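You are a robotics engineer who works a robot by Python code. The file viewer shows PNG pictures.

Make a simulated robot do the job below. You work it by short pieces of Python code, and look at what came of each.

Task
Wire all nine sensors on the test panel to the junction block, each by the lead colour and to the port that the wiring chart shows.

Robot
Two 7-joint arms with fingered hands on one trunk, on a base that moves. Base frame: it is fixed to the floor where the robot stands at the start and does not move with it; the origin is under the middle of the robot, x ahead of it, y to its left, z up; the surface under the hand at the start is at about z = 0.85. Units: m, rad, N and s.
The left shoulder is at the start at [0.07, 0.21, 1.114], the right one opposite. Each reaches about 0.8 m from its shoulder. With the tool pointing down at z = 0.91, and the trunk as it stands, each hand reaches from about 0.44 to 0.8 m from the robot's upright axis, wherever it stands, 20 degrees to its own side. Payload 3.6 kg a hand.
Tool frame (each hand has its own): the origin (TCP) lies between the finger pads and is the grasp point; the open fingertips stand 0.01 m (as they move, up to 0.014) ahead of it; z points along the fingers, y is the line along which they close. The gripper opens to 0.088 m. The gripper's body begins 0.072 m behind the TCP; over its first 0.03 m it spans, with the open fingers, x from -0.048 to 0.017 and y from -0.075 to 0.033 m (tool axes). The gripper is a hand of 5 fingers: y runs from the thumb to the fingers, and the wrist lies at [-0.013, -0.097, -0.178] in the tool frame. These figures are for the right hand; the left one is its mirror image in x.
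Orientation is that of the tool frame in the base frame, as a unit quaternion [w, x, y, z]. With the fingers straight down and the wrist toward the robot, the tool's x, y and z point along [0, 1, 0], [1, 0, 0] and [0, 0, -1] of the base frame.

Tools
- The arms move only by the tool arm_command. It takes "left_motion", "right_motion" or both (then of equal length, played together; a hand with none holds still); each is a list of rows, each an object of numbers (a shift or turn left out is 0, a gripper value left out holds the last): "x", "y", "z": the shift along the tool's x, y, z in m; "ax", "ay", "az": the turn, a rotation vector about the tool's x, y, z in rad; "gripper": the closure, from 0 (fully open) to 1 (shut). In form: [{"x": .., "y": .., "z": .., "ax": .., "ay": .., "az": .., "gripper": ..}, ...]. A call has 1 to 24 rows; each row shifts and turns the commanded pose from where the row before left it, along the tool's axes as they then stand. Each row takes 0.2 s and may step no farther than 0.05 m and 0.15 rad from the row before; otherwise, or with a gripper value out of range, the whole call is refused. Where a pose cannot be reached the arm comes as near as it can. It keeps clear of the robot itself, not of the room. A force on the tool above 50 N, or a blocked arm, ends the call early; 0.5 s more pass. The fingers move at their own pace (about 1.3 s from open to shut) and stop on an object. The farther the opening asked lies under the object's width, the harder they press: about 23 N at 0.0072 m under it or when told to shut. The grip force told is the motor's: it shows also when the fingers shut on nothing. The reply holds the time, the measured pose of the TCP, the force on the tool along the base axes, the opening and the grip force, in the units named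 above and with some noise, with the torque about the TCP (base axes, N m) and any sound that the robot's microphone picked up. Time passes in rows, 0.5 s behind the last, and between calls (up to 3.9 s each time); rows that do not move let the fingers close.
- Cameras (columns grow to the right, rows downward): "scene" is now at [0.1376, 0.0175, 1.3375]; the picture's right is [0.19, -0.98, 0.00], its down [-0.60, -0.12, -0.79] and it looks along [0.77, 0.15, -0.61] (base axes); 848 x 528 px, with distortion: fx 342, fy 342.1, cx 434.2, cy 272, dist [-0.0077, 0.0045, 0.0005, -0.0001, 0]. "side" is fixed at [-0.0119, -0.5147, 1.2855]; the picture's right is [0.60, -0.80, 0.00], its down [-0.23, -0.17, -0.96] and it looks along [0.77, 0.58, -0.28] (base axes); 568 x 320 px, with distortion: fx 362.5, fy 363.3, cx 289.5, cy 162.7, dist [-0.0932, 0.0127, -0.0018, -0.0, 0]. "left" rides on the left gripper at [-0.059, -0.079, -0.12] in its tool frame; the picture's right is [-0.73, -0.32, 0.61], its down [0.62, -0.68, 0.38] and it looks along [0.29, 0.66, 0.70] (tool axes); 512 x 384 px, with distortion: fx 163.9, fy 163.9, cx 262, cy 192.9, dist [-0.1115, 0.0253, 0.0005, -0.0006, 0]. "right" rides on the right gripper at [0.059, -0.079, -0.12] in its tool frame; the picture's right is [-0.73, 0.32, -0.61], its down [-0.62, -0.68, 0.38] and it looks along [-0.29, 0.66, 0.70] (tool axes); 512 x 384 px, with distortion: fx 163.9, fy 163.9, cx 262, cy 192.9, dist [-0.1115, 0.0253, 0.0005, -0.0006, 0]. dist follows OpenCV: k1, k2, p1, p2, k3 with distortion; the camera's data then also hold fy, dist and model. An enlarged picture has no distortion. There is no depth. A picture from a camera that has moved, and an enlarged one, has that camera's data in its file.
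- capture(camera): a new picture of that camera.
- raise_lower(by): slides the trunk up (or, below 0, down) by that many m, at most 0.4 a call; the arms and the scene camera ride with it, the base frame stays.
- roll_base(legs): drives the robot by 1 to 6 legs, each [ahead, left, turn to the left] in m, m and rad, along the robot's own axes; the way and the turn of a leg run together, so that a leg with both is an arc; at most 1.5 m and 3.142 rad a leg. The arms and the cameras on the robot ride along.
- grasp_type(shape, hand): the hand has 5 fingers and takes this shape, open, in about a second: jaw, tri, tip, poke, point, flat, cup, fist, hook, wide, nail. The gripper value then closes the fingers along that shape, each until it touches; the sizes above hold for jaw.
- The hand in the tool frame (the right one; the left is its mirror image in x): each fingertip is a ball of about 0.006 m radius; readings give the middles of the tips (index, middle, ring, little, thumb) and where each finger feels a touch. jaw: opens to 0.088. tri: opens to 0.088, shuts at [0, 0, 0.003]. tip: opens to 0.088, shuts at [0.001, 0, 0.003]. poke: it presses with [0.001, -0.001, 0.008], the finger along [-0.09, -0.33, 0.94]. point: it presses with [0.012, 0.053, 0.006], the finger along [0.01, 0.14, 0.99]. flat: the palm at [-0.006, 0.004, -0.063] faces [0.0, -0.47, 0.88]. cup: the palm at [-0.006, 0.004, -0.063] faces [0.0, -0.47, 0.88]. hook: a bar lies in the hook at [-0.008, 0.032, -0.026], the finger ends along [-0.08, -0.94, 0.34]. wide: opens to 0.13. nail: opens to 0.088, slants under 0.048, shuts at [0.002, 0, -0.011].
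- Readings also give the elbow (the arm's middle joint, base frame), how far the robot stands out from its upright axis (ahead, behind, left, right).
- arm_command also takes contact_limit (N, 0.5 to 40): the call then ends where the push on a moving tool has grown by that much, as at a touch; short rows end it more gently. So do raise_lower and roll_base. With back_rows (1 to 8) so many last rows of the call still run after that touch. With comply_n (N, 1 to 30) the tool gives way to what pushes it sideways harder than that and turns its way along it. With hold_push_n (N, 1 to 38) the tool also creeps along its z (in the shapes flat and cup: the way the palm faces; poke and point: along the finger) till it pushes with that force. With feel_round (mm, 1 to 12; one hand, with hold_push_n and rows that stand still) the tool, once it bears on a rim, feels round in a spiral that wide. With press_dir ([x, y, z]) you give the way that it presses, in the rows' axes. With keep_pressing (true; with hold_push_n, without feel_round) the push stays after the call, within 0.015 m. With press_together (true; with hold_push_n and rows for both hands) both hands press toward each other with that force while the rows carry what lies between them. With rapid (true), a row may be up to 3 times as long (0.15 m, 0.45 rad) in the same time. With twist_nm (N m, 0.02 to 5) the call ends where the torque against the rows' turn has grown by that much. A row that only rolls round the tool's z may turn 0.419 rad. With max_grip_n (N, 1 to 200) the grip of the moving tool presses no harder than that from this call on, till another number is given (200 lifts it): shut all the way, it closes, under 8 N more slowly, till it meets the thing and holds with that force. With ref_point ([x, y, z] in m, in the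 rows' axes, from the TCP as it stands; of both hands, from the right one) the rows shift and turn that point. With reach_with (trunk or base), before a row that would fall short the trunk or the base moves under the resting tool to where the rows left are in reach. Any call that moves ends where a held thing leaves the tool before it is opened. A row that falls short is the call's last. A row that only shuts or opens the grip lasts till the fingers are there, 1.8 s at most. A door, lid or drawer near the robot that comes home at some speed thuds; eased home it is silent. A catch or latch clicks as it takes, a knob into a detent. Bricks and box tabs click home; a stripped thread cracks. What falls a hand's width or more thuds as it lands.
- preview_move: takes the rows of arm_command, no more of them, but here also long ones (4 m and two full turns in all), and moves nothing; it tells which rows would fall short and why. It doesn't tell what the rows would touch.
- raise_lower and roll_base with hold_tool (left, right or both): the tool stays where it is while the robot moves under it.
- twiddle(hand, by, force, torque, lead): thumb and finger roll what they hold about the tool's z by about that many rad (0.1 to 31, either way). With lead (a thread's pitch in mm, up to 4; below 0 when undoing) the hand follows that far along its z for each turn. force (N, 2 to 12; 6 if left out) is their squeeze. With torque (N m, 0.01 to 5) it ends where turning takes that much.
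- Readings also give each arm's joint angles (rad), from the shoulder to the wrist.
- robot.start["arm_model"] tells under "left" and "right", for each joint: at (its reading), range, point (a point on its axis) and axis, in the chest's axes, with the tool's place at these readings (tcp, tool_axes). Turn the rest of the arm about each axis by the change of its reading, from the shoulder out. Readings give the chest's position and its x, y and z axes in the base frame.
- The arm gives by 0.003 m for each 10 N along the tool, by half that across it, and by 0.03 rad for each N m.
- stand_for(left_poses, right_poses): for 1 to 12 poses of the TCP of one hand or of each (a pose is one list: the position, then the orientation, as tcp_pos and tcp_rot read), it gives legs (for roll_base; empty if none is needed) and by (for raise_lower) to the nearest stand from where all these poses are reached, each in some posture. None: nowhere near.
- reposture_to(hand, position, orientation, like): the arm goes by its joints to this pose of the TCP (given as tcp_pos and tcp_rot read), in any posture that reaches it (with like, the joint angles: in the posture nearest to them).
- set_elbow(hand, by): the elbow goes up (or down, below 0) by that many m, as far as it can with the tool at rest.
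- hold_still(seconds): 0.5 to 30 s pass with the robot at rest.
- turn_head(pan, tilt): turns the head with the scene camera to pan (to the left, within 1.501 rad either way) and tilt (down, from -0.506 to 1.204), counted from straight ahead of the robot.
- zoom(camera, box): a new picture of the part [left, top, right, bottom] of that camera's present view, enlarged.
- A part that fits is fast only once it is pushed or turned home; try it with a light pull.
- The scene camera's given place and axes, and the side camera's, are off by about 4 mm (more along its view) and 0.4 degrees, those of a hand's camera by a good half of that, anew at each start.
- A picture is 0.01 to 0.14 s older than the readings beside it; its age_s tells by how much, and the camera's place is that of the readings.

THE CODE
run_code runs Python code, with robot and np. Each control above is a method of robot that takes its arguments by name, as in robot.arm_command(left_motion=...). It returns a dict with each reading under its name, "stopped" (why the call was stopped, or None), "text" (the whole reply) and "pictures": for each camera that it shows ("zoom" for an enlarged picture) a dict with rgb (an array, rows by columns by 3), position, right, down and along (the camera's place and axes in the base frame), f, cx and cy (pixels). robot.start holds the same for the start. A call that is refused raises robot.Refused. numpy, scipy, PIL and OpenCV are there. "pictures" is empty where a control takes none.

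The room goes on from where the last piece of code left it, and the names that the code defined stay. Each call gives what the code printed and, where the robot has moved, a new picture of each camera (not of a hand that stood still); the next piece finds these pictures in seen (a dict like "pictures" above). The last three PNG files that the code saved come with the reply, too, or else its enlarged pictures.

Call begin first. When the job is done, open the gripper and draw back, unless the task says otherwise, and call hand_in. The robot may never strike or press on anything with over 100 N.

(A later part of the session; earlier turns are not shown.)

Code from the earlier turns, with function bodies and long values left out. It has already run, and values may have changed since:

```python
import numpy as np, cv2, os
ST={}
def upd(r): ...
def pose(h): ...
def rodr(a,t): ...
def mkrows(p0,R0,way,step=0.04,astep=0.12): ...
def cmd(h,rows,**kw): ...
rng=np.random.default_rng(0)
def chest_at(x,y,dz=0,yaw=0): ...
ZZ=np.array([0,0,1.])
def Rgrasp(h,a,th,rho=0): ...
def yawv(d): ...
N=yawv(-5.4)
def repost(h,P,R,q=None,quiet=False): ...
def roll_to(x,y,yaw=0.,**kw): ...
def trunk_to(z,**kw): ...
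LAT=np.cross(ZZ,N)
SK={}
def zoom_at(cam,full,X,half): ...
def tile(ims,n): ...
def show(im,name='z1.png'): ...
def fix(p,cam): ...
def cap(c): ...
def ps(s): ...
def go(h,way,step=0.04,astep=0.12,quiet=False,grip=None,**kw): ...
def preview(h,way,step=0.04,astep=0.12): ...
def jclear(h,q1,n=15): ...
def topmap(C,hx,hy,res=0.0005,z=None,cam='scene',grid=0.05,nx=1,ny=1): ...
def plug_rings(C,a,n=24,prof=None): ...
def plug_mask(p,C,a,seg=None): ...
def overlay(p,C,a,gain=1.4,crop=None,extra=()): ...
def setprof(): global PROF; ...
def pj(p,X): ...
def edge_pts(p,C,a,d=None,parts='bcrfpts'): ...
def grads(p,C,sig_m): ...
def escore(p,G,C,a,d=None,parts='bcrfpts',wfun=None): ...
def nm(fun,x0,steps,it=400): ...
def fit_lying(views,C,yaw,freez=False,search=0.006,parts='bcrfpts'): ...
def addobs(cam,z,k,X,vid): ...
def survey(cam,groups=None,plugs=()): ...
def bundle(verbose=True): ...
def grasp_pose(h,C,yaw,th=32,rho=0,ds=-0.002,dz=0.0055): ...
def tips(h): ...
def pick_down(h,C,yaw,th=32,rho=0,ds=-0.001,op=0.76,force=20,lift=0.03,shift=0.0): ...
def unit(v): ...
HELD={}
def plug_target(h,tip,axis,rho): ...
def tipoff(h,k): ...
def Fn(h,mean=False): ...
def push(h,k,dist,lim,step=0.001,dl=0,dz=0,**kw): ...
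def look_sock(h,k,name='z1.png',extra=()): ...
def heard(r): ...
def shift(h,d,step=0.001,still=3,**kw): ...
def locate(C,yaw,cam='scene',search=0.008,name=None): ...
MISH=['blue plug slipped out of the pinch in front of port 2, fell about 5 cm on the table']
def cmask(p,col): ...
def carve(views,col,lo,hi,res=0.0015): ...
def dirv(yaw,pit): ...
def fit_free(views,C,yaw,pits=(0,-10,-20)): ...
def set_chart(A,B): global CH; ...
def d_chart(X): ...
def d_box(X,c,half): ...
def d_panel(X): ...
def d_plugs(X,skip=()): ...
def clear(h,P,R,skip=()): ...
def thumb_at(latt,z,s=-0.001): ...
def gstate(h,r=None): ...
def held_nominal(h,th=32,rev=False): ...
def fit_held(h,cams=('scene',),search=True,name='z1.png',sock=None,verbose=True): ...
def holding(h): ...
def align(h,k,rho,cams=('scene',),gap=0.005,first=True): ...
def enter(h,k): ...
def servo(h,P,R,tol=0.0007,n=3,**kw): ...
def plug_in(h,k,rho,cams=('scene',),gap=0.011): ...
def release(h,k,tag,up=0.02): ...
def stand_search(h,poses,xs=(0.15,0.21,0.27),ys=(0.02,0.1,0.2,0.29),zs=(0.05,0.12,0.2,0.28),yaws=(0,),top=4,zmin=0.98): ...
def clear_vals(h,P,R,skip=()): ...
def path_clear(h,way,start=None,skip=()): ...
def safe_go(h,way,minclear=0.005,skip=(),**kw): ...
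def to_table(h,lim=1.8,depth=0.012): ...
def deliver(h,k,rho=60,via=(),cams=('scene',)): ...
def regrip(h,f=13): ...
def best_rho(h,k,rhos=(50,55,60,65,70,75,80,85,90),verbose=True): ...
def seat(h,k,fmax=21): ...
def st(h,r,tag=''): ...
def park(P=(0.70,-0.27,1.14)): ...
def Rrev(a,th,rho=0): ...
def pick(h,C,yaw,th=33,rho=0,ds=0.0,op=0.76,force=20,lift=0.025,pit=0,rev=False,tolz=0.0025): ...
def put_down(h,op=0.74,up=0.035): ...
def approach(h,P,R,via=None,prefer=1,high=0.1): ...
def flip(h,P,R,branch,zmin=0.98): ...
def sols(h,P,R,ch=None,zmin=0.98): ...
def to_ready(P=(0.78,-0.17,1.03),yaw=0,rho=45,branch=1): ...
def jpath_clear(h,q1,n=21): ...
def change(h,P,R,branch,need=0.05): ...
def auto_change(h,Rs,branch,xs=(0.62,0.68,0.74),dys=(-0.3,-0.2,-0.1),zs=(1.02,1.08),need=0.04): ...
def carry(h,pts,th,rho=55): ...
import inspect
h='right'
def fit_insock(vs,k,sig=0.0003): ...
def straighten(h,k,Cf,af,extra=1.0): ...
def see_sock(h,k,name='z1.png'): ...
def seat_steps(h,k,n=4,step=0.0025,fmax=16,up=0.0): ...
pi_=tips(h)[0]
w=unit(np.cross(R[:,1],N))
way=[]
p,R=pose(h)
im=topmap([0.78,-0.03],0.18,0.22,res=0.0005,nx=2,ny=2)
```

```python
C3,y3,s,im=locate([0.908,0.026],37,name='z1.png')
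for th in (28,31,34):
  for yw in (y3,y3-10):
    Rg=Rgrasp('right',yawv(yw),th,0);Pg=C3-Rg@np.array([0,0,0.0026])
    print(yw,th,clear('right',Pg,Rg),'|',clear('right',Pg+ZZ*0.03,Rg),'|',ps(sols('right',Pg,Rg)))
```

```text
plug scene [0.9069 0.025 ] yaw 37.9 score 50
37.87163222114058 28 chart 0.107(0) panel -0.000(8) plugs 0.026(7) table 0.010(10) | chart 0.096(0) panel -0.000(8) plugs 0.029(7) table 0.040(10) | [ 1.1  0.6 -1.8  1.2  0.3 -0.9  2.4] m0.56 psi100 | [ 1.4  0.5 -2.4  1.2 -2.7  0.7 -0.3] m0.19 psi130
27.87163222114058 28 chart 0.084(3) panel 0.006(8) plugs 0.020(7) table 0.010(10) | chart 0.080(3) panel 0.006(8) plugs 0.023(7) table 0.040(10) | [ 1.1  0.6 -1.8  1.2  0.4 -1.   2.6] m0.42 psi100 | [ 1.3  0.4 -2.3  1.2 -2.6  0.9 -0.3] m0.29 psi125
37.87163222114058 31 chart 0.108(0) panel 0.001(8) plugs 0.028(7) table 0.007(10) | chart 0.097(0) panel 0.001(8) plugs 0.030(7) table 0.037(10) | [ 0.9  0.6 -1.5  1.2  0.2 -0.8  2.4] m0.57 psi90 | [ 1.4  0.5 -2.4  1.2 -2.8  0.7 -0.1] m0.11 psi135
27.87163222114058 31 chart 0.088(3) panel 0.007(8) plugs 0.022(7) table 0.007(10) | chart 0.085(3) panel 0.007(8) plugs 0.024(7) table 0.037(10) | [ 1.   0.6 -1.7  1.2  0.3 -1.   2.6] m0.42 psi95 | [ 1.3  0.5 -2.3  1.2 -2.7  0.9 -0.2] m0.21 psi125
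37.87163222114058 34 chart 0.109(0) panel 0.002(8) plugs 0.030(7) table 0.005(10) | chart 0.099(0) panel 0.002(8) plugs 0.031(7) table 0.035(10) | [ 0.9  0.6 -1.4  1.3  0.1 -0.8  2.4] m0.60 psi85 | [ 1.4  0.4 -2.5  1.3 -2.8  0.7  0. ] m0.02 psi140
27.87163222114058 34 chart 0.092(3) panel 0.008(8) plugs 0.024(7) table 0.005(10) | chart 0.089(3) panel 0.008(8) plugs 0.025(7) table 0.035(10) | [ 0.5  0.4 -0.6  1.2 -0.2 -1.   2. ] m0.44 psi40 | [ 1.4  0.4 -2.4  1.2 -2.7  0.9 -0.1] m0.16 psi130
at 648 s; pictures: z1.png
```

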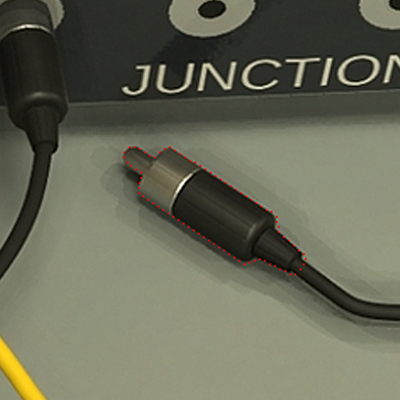

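```python
Cg=C3-yawv(y3)*0.003;yg=23;Rg=Rgrasp('right',yawv(yg),30,0);Pg=Cg-Rg@np.array([0,0,0.0026])
print(clear('right',Pg,Rg),ps(sols('right',Pg,Rg)))
r=safe_go(h,[(Pg+ZZ*0.09-N*0.05-LAT*0.04,Rg),(Pg+ZZ*0.032-N*0.004,Rg)],quiet=False)
if r and r['ok']:
    ok=pick(h,Cg,yg,th=30,force=8,lift=0);print(ok)
    if ok:
        r=cmd(h,[{},{},{}],max_grip_n=10.3);gstate(h,r)
        p,R=pose(h);r=go(h,[(p-N*0.012+ZZ*0.003,R),(p-N*0.02+ZZ*0.03,R)],step=0.008,quiet=True);gstate(h,r)
        o=fit_held(h,cams=())
```

```text
chart 0.077(3) panel 0.012(8) plugs 0.021(7) table 0.008(10) [ 1.   0.6 -1.7  1.2  0.3 -1.1  2.6] m0.35 psi95 | [ 1.3  0.4 -2.3  1.2 -2.6  0.9 -0.2] m0.29 psi125
t=652.2 stopped=None
 right pos [0.9    0.0233 0.8898] F [-0.6, -0.1, 0.2] T [-0.04, 0.01, 0.01] w 0.0207 g 0.0 q [ 1.13  0.61 -1.77  1.35 -2.77  1.13 -0.5 ] elb [ 0.58 -0.09  1.19]
 EX: right joints allow a turn about the tool's z of: [1.92, -0.175]
  err 0.0016 m 0.004 rad
down: tips z [0.8582 0.8592] mid-plug mm (along,lat,z) [ 0.3 -0.1  1.7] F [0.0, 0.0, 0.0] touch None
w 0.0097 g 3.4 F [-0.3, -0.3, 1.0] tips [[0.0003, 0.0114, 0.0029], [-0.0068, -0.0031, -0.0446], [0.0006, -0.0112, 0.0032]] touch [[-0.001, 0.0085, 0.004], None, [0.0003, -0.0078, 0.0044]]
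True
w 0.0107 g 4.7 F [0.3, -0.3, 1.0] tips [[0.0003, 0.0114, 0.0029], [-0.0067, -0.0018, -0.0474], [0.0004, -0.0102, 0.0018]] touch [[-0.0012, 0.0077, 0.004], None, [0.0009, -0.0078, 0.0036]]
w 0.0107 g 4.7 F [-0.2, 0.1, -1.1] tips [[0.0003, 0.0114, 0.0029], [-0.0067, -0.0018, -0.0474], [0.0003, -0.0113, 0.0022]] touch [[-0.0009, 0.0072, 0.0035], None, [0.001, -0.007, 0.0016]]
held c [-0.0003  0.0001  0.0018] tilt 29.7 side -10.0 scores [43.6] w 0.0107 g 4.7 F [-0.2 -0.8 -0.1]
at 663 s; pictures: scene, right, side, z1.png
```

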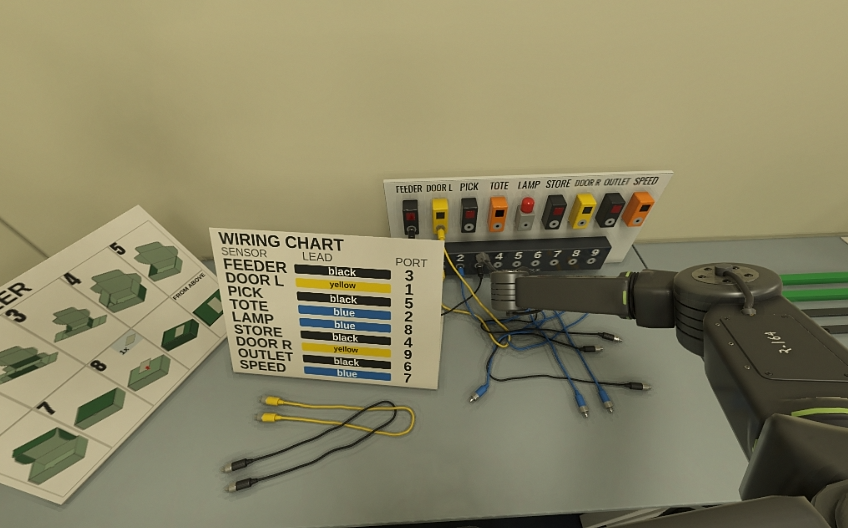

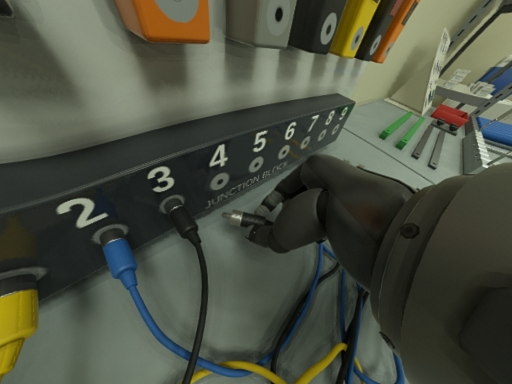

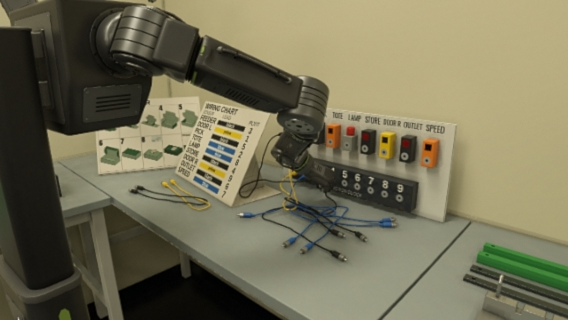

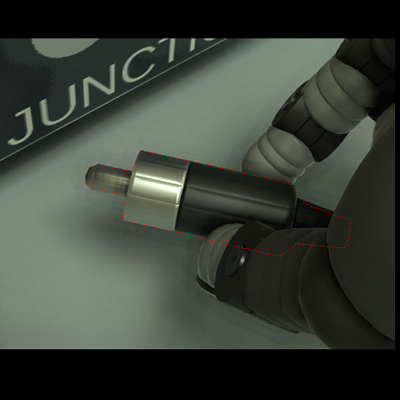

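```python
OFF={}
def set_off(h):
    c,a=HELD[h];ft=np.array(ST[h+'_fingertips']);d=(ft[0]+ft[4])/2-c;OFF[h]=d-a*(d@a);return d@a
def pinch_off(h,k):
    p,R=pose(h);d=tips(h)[[0,4]].mean(0)-R@OFF[h]-SK[k];return np.array([d@N,d@LAT,d[2]])
def skew(h):
    t=tips(h);return (t[0]-t[4])@N
def near(h,k,rho,via=(),gap=0.013):
    P2,R2=plug_target(h,SK[k]-N*gap,N,rho)
    r=safe_go(h,list(via)+[(P2-N*0.008,R2),(P2,R2)],step=0.02,astep=0.12,quiet=True,minclear=0.002)
    return bool(r and r['ok'])
ok=near(h,'4',60);print(ok)
o=fit_held(h,('scene',),sock='4');print(set_off(h),OFF)
```

```text
True
held c [0.0038 0.0009 0.0055] tilt 35.0 side -7.7 scores [45.0, 20.9] w 0.0091 g 4.2 F [0.1 0.2 0.1]
   tip-socket mm: along -10.0 lat 0.6 z -4.4; axis lat 3.3 up -4.6 deg; socket seen right(-3.8,5.2) scene(0.0,-0.3)
-0.00404311127272405 {'right': array([ 0.0001, -0.0012, -0.0004])}
at 666 s; pictures: scene, right, side, z1.png
```

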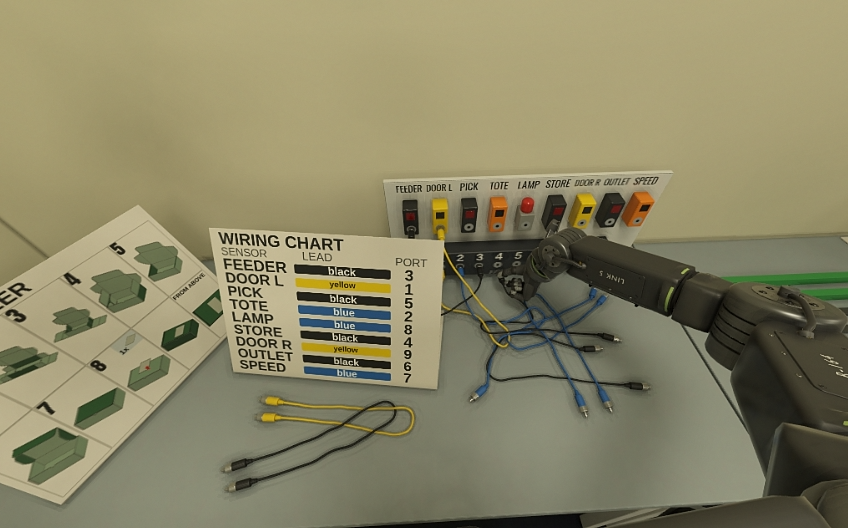

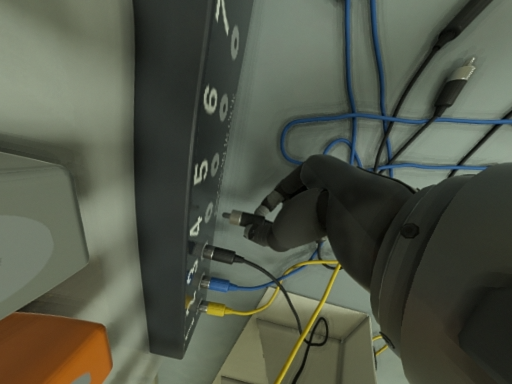

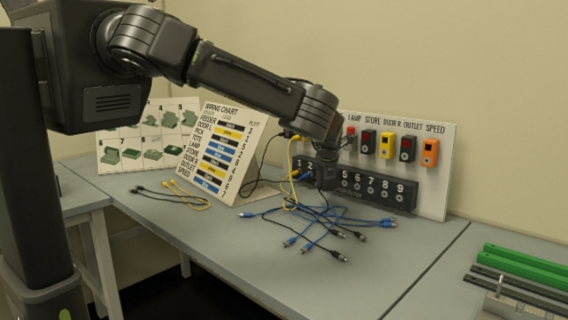

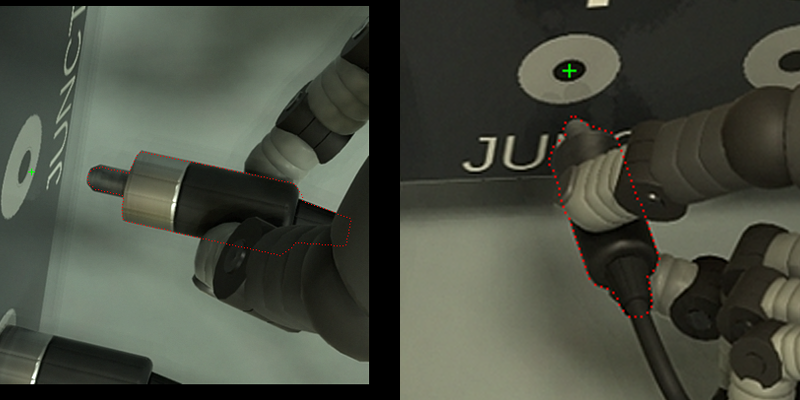

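```python
P,R1=plug_target(h,SK['4']-N*0.005,N,60);print(clear(h,P+N*0.016,R1))
r=servo(h,P,R1,contact_limit=4)
o=fit_held(h,('scene',),sock='4',search=False);print(set_off(h),OFF,skew(h))
```

```text
chart 0.166(3) panel 0.022(0) plugs 0.048(10) table 0.031(9)
held c [0.002  0.0003 0.0051] tilt 35.6 side -9.1 scores [40.6, 24.7] w 0.0101 g 4.3 F [ 0.3 -0.1 -0.5]
   tip-socket mm: along -6.8 lat 1.3 z 0.8; axis lat 1.4 up 0.8 deg; socket seen right(-0.1,-0.2) scene(-0.0,-0.4)
-0.002414350702156734 {'right': array([ 0.0006, -0.0004, -0.0009])} -0.003342652368554361
at 668 s; pictures: scene, right, side, z1.png
```

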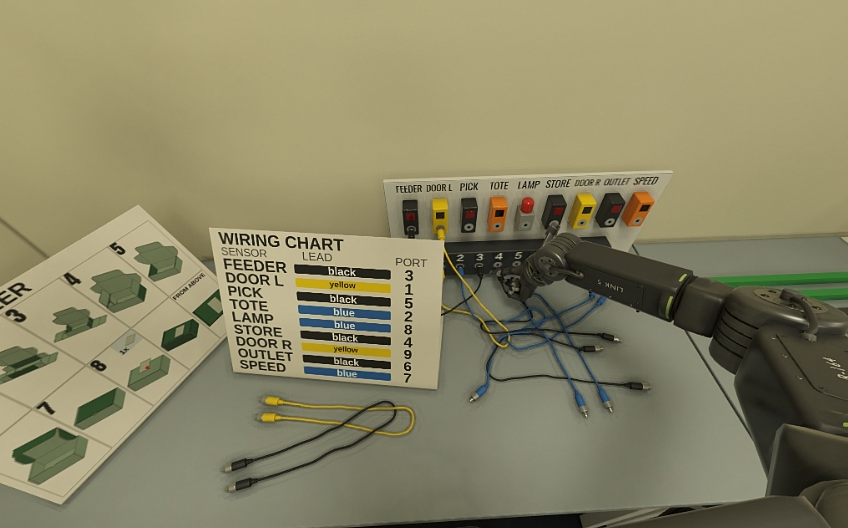

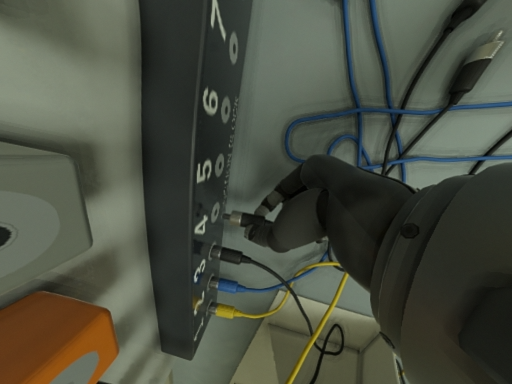

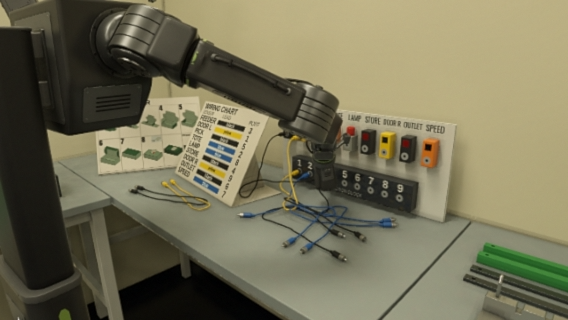

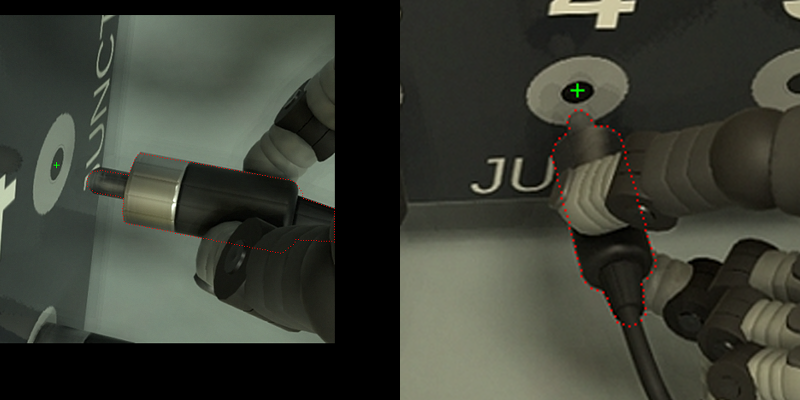

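```python
def enter(h,k,lim=2.0):
    d=np.mean([tipoff(h,k)],0)
    shift(h,-LAT*d[1]*0.8-ZZ*d[2]*0.8+N*max(0,-d[0]-0.003),step=0.001,still=1,contact_limit=3)
    for i in range(6):
        d=tipoff(h,k)
        r=shift(h,N*0.002-(LAT*d[1]+ZZ*d[2])*0.4,step=0.001,still=2);F=Fn(h,True);d=tipoff(h,k)
        print('  enter',np.round(d*1000,1),F,heard(r))
        if F[0]<-lim or d[0]>0.0055: break
    return d[0]>0.002
def square(h,k,want=0.001):
    p,R=pose(h);t=tips(h)[[0,4]];pc=t.mean(0)-R@OFF[h];sk=np.arcsin((R[:,1])@N);ang=np.arcsin(want/0.022)-sk
    w=unit(np.cross(R[:,1],N));Q=rodr(w,ang);P1=pc+Q@(p-pc);R1=Q@R
    print('square by %.1f deg'%np.degrees(ang),clear(h,P1+N*0.012,R1))
    if clear_vals(h,P1+N*0.012,R1).min()<0.002 or 'fall short' in preview(h,[(P1,R1),(P1+N*0.014,R1)]): print('not done');return False
    r=cmd(h,mkrows(p,R,[(P1,R1)],0.001,0.025)+[{},{}]);print('  ',Fn(h,True),np.round(pinch_off(h,k)*1000,1),'skew %.1f'%(skew(h)*1000));gstate(h,r);return True
ok=enter(h,'4');print(ok,np.round(pinch_off(h,'4')*1000,1))
if ok:
    square(h,'4')
    Cf,af,x=see_sock(h,'4')
```

```text
enter [0.7 1.1 0.7] [ 0.1 -0.1 -0.4] []
  enter [ 0.8  0.9 -0.5] [-0.5 -0.3  0. ] []
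  enter [ 3.4 -1.1 -0.8] [-2.1 -0.5 -0.4] []
True [-30.   -2.3  -0.4]
square by 10.5 deg chart 0.180(3) panel 0.020(8) plugs 0.053(10) table 0.025(9)
   [-1.9 -0.5 -1. ] [-29.3  -2.   -0.2] skew 1.0
w 0.0103 g 8.9 F [-1.4, -0.5, -0.3] tips [[0.0008, 0.0102, 0.0026], [-0.0065, -0.0013, -0.0492], [0.0011, -0.0109, 0.002]] touch [[0.0003, 0.0076, 0.0033], None, [0.0015, -0.006, 0.002]]
in socket: depth 2.4 mm, yaw off 4.2, pitch -0.6, off 0.1 -0.1 score 59
  tips on plug [array([-0.7, -5.7, -8.8]), array([-1.1,  4.4,  9.7])]
at 675 s; pictures: scene, right, side, z1.png
```

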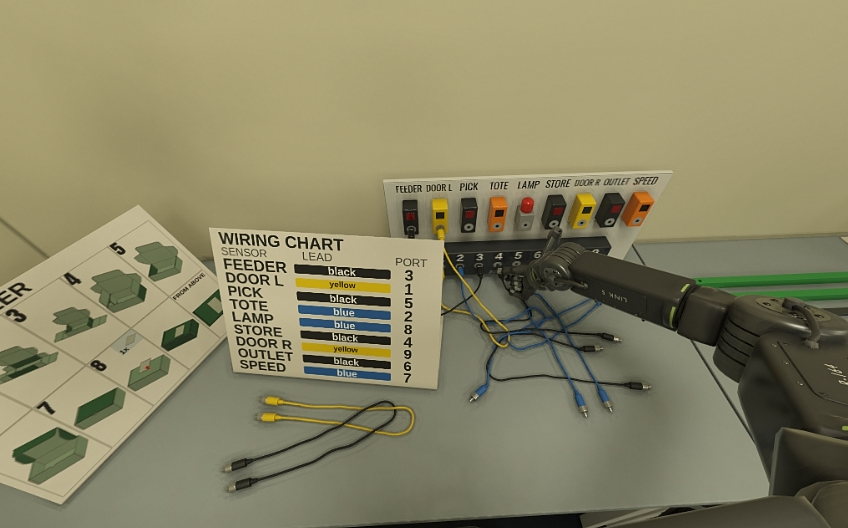

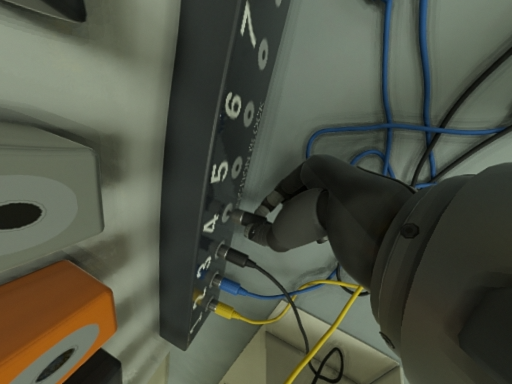

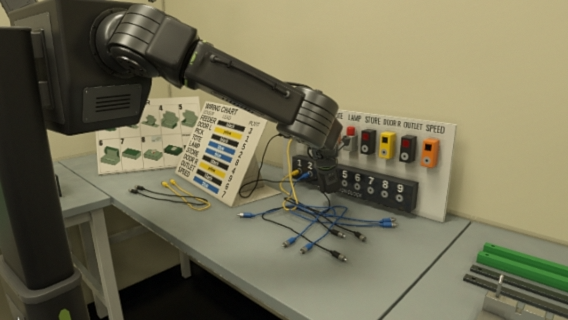

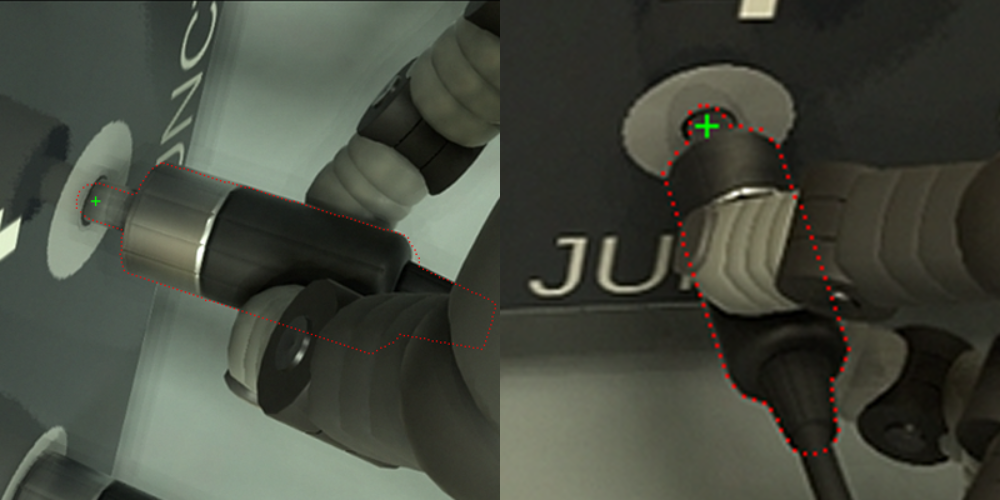

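```python
def seat2(h,k,fmax=19,nmax=9,g=21):
    d=pinch_off(h,k);r=shift(h,-(LAT*d[1]+ZZ*d[2])*0.9+N*0.0005,step=0.001,still=2)
    r=cmd(h,[{},{},{}],max_grip_n=g+float(rng.uniform(0,0.5)));d0=pinch_off(h,k);d=d0
    print('  grip',np.round(d*1000,1),Fn(h,True),'skew %.1f g %.1f'%(skew(h)*1000,ST[h+'_gripper_force']))
    for i in range(nmax):
        c=-(LAT*d[1]+ZZ*d[2])*0.6
        if np.linalg.norm(c)>0.0015: c=unit(c)*0.0015
        r=shift(h,N*0.002+c,step=0.0015,still=2);F=Fn(h,True);d=pinch_off(h,k)
        short='out of reach' in r['text']
        print('  seat',np.round(d*1000,1),F,'skew %.1f w %.4f g %.1f'%(skew(h)*1000,ST[h+'_width'],ST[h+'_gripper_force']),heard(r),r['stopped'] or '','SHORT' if short else '')
        if any('snap' in s for s in heard(r)): return True
        if F[0]<-fmax or r['stopped'] or d[0]-d0[0]>0.0105 or short or skew(h)>0.007: break
    return False
ok=seat2(h,'4');print(ok)
if ok: show(release(h,'4','K12'),'z2.png')
else: Cf,af,x=see_sock(h,'4')
```

```text
grip [-29.3  -1.   -0.1] [-1.5 -0.8 -1. ] skew 1.6 g 9.3
  seat [-29.1   2.1  -0.1] [-0.5 -1.3 -0.5] skew 5.1 w 0.0095 g 9.9 []  
  seat [-26.4  -0.1  -0.6] [-2.1 -1.3 -0.5] skew 4.3 w 0.0090 g 21.1 []  
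  seat [-26.7   0.6  -1.2] [-3.1 -1.9 -0.8] skew 5.5 w 0.0089 g 21.1 []  
  seat [-25.3   0.9  -0.9] [-5.3 -2.  -1.3] skew 5.5 w 0.0089 g 21.4 []  
  seat [-23.6  -2.2  -0.5] [-6.5 -1.8 -1.2] skew 5.7 w 0.0089 g 21.7 []  
  seat [-23.   -1.5   0.2] [-10.1  -2.8  -1.8] skew 5.7 w 0.0089 g 21.2 []  
  seat [-17.9   0.1   0.7] [-8.9 -2.7 -2. ] skew 3.7 w 0.0090 g 20.6 ['heard: snap']  
True
pull test [(np.float64(12.5), -4.7, []), (np.float64(12.1), -3.4, []), (np.float64(12.1), 0.2, []), (np.float64(11.3), 4.2, [])]
at 696 s; pictures: scene, right, side, z2.png
```

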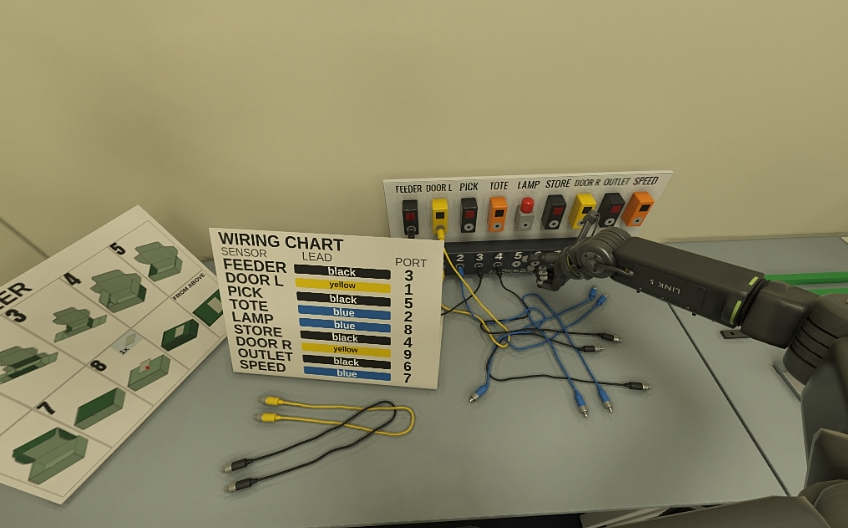

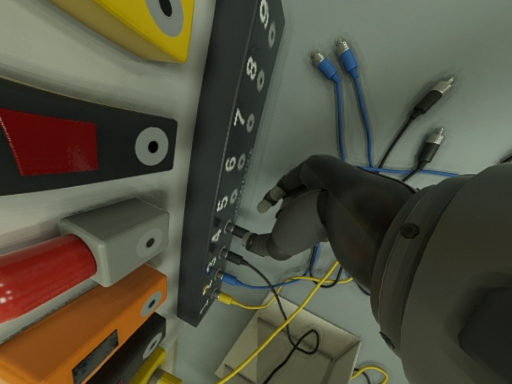

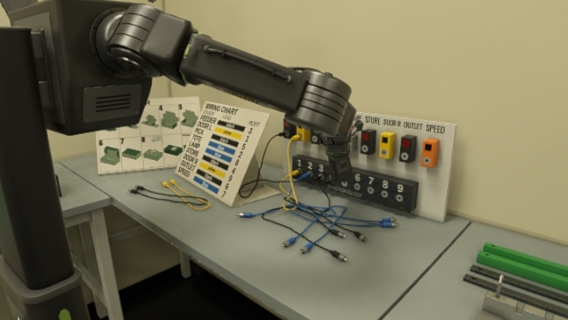

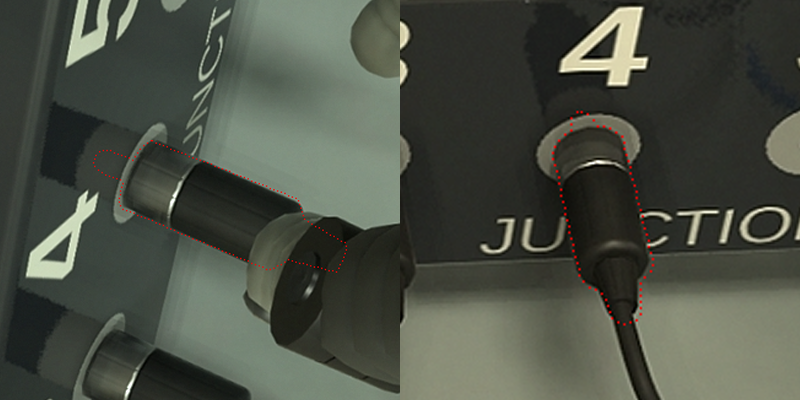

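```python
r=park()
im=topmap([0.63,0.36],0.19,0.30,res=0.0006,nx=2,ny=3);show(im,'z1.png')
print(pose('left')[0],ST['left_joint angles'])
```

```text
[0.6632 0.5839 1.4662] [0.188, 2.244, 0.49, 1.785, 2.147, -1.393, 0.478]
at 698 s; pictures: scene, right, side, z1.png
```

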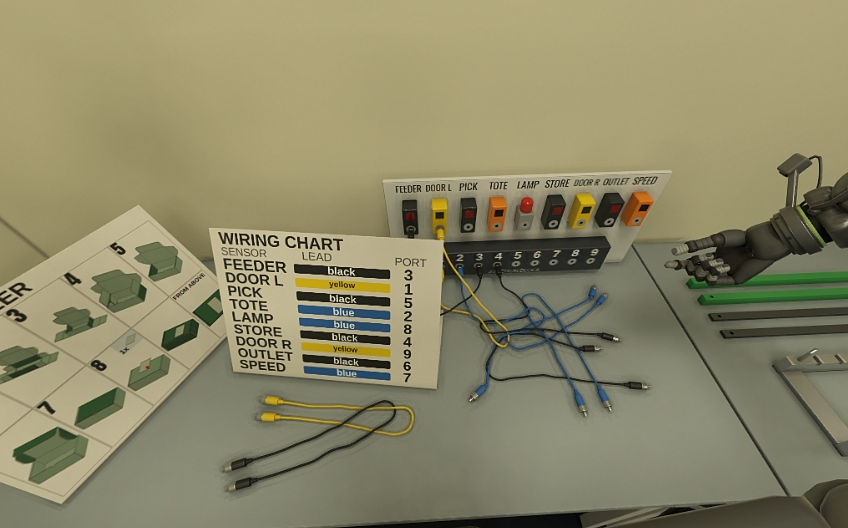

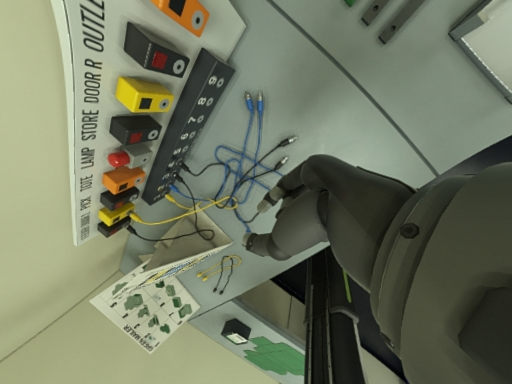

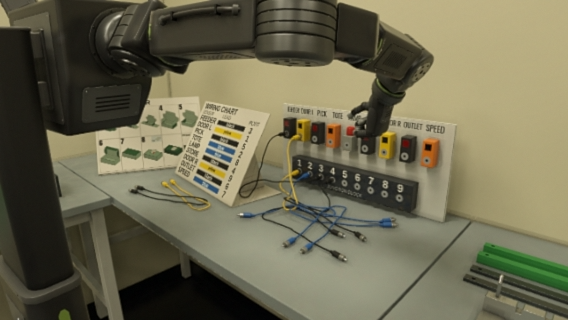

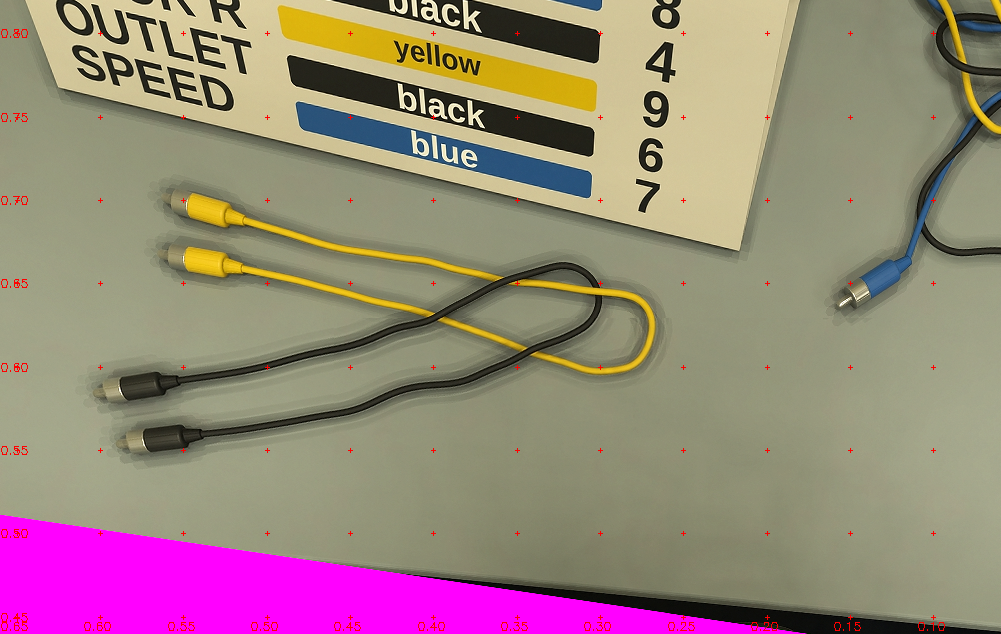

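```python
Ca,ya,s,im=locate([0.587,0.577],97,name='z1.png')
Rg=Rgrasp('right',yawv(ya),31,0);Pg=Ca-Rg@np.array([0,0,0.0026])
print(clear(h,Pg,Rg))
for bx in (0.1,0.15,0.2,0.25):
  for yw in (0.3,0.45,0.6,0.75):
    print(bx,yw,[ps(sols(h,Pg,Rg,chest_at(bx,0.29,dz,yw))) for dz in (0.12,0.25)])
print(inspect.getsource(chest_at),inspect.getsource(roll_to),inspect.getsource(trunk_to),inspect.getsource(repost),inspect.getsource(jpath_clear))
```

```text
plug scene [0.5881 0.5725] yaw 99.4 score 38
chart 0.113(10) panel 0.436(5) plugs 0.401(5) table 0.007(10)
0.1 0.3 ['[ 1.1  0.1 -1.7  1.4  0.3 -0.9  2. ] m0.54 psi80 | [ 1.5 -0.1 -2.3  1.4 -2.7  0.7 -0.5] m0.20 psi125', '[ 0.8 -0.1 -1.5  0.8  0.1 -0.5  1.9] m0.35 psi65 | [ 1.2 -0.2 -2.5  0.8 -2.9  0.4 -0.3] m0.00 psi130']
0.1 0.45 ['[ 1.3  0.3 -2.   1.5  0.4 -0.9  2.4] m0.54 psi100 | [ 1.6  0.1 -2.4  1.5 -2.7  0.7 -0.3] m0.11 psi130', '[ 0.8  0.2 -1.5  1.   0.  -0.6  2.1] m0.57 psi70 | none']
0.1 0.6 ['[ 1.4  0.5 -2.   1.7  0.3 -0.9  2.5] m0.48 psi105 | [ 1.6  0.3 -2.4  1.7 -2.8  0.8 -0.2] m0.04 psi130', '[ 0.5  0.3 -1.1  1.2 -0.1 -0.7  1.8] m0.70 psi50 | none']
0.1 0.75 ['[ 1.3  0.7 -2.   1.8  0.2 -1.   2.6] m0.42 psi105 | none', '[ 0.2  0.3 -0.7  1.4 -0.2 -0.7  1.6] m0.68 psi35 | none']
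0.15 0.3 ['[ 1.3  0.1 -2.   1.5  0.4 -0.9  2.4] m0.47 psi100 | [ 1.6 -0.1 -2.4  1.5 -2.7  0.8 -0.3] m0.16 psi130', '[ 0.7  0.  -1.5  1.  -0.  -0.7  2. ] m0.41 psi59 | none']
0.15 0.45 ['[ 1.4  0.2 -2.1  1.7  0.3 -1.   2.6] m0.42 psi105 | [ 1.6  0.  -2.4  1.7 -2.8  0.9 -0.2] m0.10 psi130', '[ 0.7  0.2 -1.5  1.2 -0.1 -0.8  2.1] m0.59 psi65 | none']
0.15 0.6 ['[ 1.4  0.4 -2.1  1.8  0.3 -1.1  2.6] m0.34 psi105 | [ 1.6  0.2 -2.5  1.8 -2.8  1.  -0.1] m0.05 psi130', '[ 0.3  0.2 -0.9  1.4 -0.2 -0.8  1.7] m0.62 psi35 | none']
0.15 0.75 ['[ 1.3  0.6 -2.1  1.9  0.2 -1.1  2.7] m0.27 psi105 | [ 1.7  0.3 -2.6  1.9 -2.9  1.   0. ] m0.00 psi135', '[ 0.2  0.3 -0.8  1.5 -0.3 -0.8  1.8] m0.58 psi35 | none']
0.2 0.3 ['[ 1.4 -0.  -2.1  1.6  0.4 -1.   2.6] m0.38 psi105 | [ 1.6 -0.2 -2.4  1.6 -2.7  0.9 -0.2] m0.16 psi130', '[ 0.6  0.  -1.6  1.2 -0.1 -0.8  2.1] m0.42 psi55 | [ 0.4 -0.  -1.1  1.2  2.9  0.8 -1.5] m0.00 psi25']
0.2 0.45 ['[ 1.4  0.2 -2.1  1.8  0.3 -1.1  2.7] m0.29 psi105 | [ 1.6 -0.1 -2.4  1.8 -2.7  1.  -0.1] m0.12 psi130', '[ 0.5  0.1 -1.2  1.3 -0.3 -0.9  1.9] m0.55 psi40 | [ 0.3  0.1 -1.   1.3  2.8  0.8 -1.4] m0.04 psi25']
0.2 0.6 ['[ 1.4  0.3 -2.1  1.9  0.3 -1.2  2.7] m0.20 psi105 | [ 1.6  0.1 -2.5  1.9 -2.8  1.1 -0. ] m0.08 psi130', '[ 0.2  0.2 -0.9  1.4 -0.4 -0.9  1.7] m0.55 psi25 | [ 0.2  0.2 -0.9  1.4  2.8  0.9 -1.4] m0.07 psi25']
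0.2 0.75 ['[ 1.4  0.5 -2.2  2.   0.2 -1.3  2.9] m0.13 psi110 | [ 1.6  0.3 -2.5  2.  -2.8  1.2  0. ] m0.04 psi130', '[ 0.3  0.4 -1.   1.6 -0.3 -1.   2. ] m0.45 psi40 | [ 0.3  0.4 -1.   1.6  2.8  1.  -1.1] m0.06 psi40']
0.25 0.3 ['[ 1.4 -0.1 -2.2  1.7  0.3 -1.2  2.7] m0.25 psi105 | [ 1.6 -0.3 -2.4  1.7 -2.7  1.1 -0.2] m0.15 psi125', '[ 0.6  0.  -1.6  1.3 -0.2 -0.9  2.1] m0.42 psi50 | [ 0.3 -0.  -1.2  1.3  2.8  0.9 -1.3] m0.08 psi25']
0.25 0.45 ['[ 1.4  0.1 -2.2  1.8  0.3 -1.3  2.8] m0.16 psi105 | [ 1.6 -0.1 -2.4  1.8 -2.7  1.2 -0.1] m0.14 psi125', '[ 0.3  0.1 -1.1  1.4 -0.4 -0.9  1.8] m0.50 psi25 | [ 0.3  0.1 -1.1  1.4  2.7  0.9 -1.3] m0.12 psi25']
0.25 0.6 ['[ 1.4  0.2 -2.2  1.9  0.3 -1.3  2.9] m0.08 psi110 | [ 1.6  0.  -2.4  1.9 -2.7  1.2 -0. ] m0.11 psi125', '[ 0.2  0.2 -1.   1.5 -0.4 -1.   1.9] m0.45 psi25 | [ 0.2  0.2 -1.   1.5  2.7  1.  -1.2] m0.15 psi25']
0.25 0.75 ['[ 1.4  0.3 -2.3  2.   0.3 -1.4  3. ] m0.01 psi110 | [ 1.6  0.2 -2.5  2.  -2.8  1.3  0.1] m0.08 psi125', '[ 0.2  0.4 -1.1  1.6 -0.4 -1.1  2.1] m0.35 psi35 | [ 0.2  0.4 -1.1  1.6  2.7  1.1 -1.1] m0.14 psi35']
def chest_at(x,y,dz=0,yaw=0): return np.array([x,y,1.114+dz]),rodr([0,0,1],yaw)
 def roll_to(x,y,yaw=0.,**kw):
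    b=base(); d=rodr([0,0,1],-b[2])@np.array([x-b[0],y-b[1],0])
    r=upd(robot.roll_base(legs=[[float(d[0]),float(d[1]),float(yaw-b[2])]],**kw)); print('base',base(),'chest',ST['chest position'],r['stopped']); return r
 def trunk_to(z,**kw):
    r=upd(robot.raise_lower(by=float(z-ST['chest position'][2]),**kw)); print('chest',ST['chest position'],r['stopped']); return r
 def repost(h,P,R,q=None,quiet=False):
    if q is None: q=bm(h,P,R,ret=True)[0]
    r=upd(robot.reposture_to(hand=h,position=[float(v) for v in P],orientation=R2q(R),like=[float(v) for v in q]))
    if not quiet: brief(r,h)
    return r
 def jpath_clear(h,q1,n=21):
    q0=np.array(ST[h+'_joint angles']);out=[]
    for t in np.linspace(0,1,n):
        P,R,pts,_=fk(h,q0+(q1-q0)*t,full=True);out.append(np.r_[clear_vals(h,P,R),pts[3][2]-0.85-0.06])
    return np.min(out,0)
at 698 s; pictures: z1.png
```

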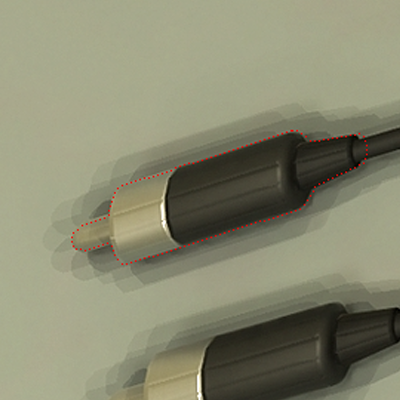

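```python
roll_to(0.10,0.28,0);trunk_to(1.35);roll_to(0.10,0.28,0.45)
print(pose(h)[0])
P=np.array([0.56,0.42,1.05]);print(ps(sols(h,P,Rg)))
ok=change(h,P,Rg,0)
upd(robot.turn_head(pan=0.15,tilt=0.9));print(pose(h)[0])
```

```text
base [ 0.0985  0.2811 -0.003 ] chest [0.1018, 0.2789, 1.3091] None
chest [0.1, 0.2784, 1.3471] None
base [0.1001 0.2799 0.456 ] chest [0.1019, 0.2808, 1.3479] None
[0.6708 0.0885 1.1796]
[ 1.3  0.8 -1.9  2.2  0.3 -1.1  2.3] m0.33 psi95 | [ 1.1  0.9 -1.6  2.2 -2.8  1.1 -1.1] m0.03 psi85
change [ 1.3  0.8 -1.9  2.2  0.3 -1.1  2.3] m0.33 psi95 clear [0.112 0.217 0.223 0.192 0.374]
  q [1.258, 0.848, -1.768, 2.197, 0.312, -1.084, 2.196]
[0.5594 0.4207 1.0498]
at 708 s; pictures: scene, right, left, side
```

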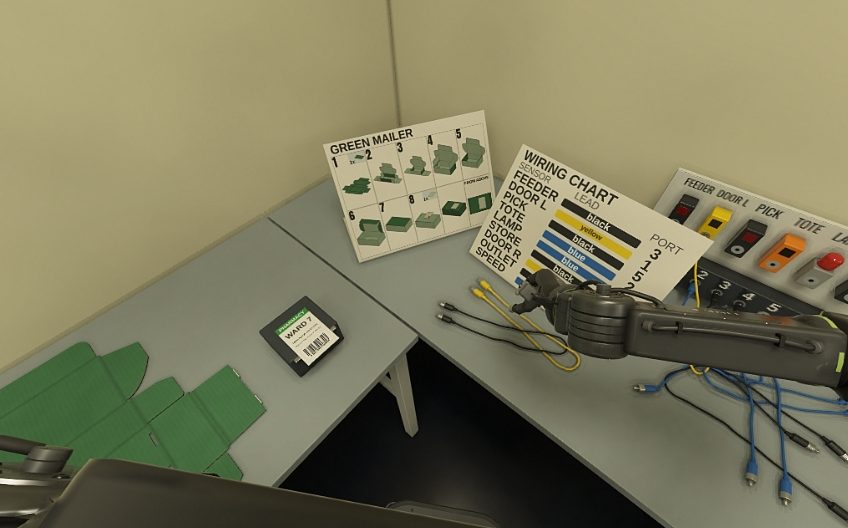

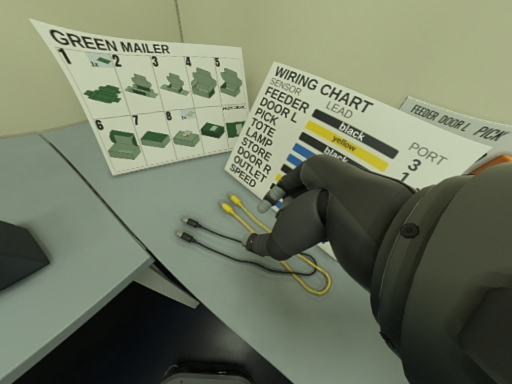

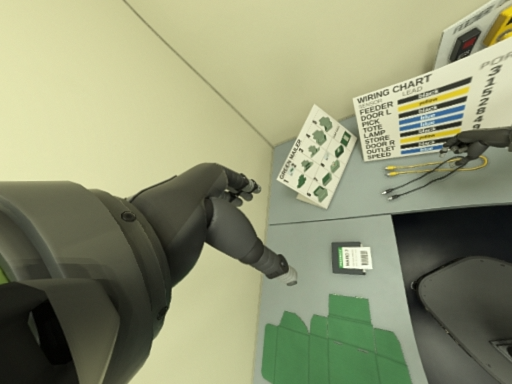

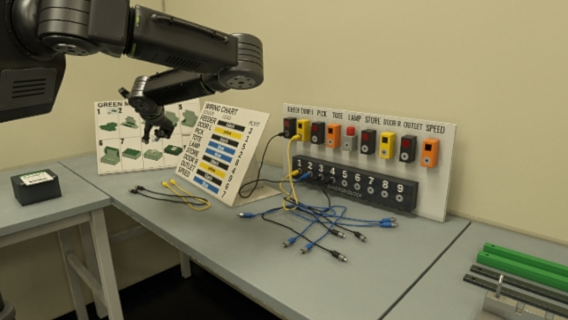

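```python
Ca,ya,s,im=locate(Ca,ya)
Rg=Rgrasp('right',yawv(ya),31,0);Pg=Ca-Rg@np.array([0,0,0.0026])
r=safe_go(h,[(Pg+ZZ*0.1,Rg),(Pg+ZZ*0.032,Rg)],grip=0.78)
vs=[zoom_at(c,cap(c),Ca,0.045) for c in ('right','scene')]
C4,y4,s=fit_lying(vs,Ca,ya,search=0.005);print(C4,y4,s)
show(tile([overlay(v,C4,yawv(y4),crop=0.05) for v in vs],2),'z1.png')
```

```text
plug scene [0.5881 0.5717] yaw 99.2 score 38
t=711.1 stopped=None
 right pos [0.5901 0.5693 0.8911] F [-0.6, -0.3, -0.1] T [-0.01, -0.03, -0.01] w 0.0176 g 0.1 q [ 1.    0.23 -1.78  1.25  0.16 -0.77  2.26] elb [0.5  0.19 1.18]
 EX: right joints allow a turn about the tool's z of: [1.571, -1.745]
  err 0.0020 m 0.003 rad
[0.5882 0.5723 0.857 ] 105.44112844995932 39.4026409653315
at 711 s; pictures: scene, right, side, z1.png
```

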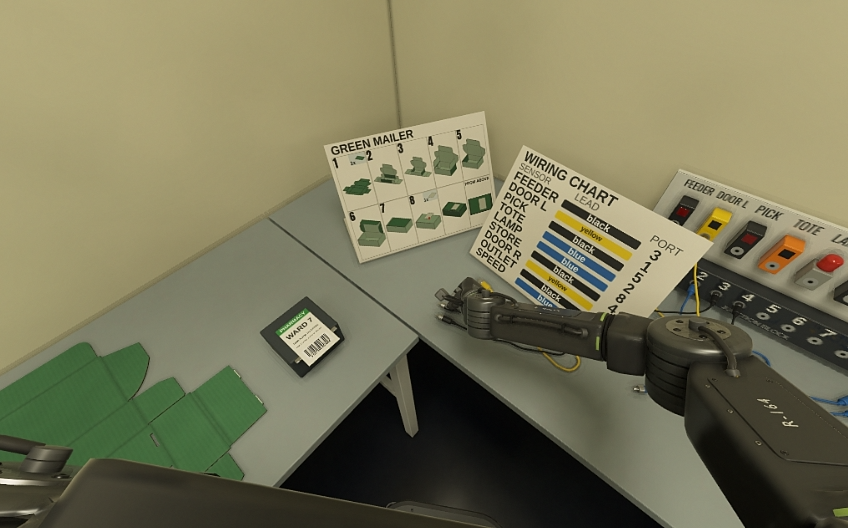

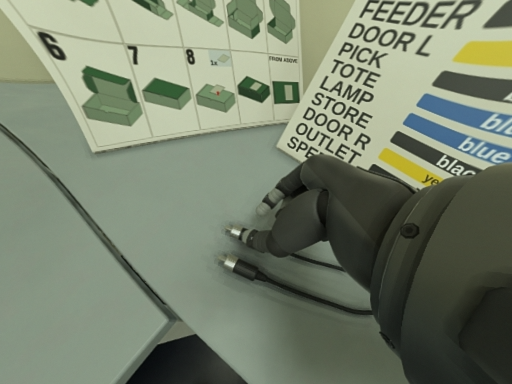

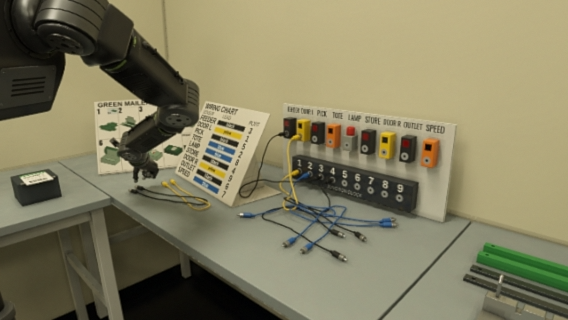

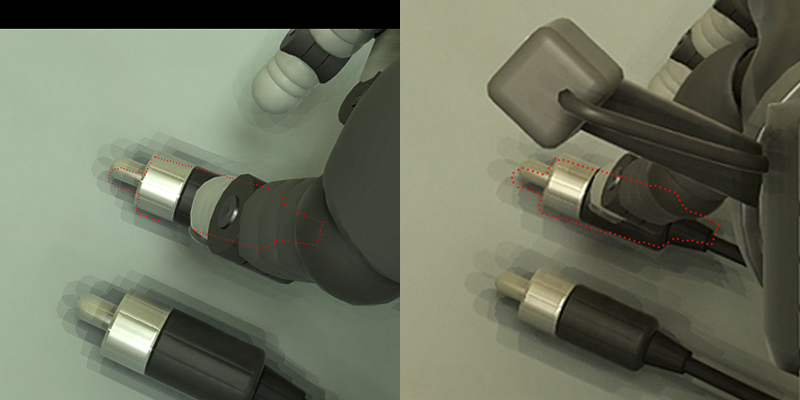

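```python
ok=pick(h,Ca-yawv(ya)*0.002,ya+3,th=31,force=12,op=0.77,lift=0.04);print(ok)
if ok: o=fit_held(h,('scene',))
```

```text
down: tips z [0.856  0.8578] mid-plug mm (along,lat,z) [ 0.1 -0.3 -0.1] F [1.0, -0.7, 2.0] touch [None, None, None, None, [-0.0041, -0.0178, 0.0099]]
w 0.0102 g 5.8 F [0.0, 0.3, 2.3] tips [[0.0009, 0.0102, 0.0031], [-0.0074, -0.0031, -0.0439], [0.0015, -0.0115, 0.0022]] touch [[0.0021, 0.0057, 0.0027], None, [0.0006, -0.0085, 0.0043]]
True
held c [ 0.0009 -0.0016  0.0044] tilt 28.8 side 1.2 scores [35.4, 12.3] w 0.0096 g 5.7 F [-0.3 -0.2  0.1]
at 718 s; pictures: scene, right, side, z1.png
```

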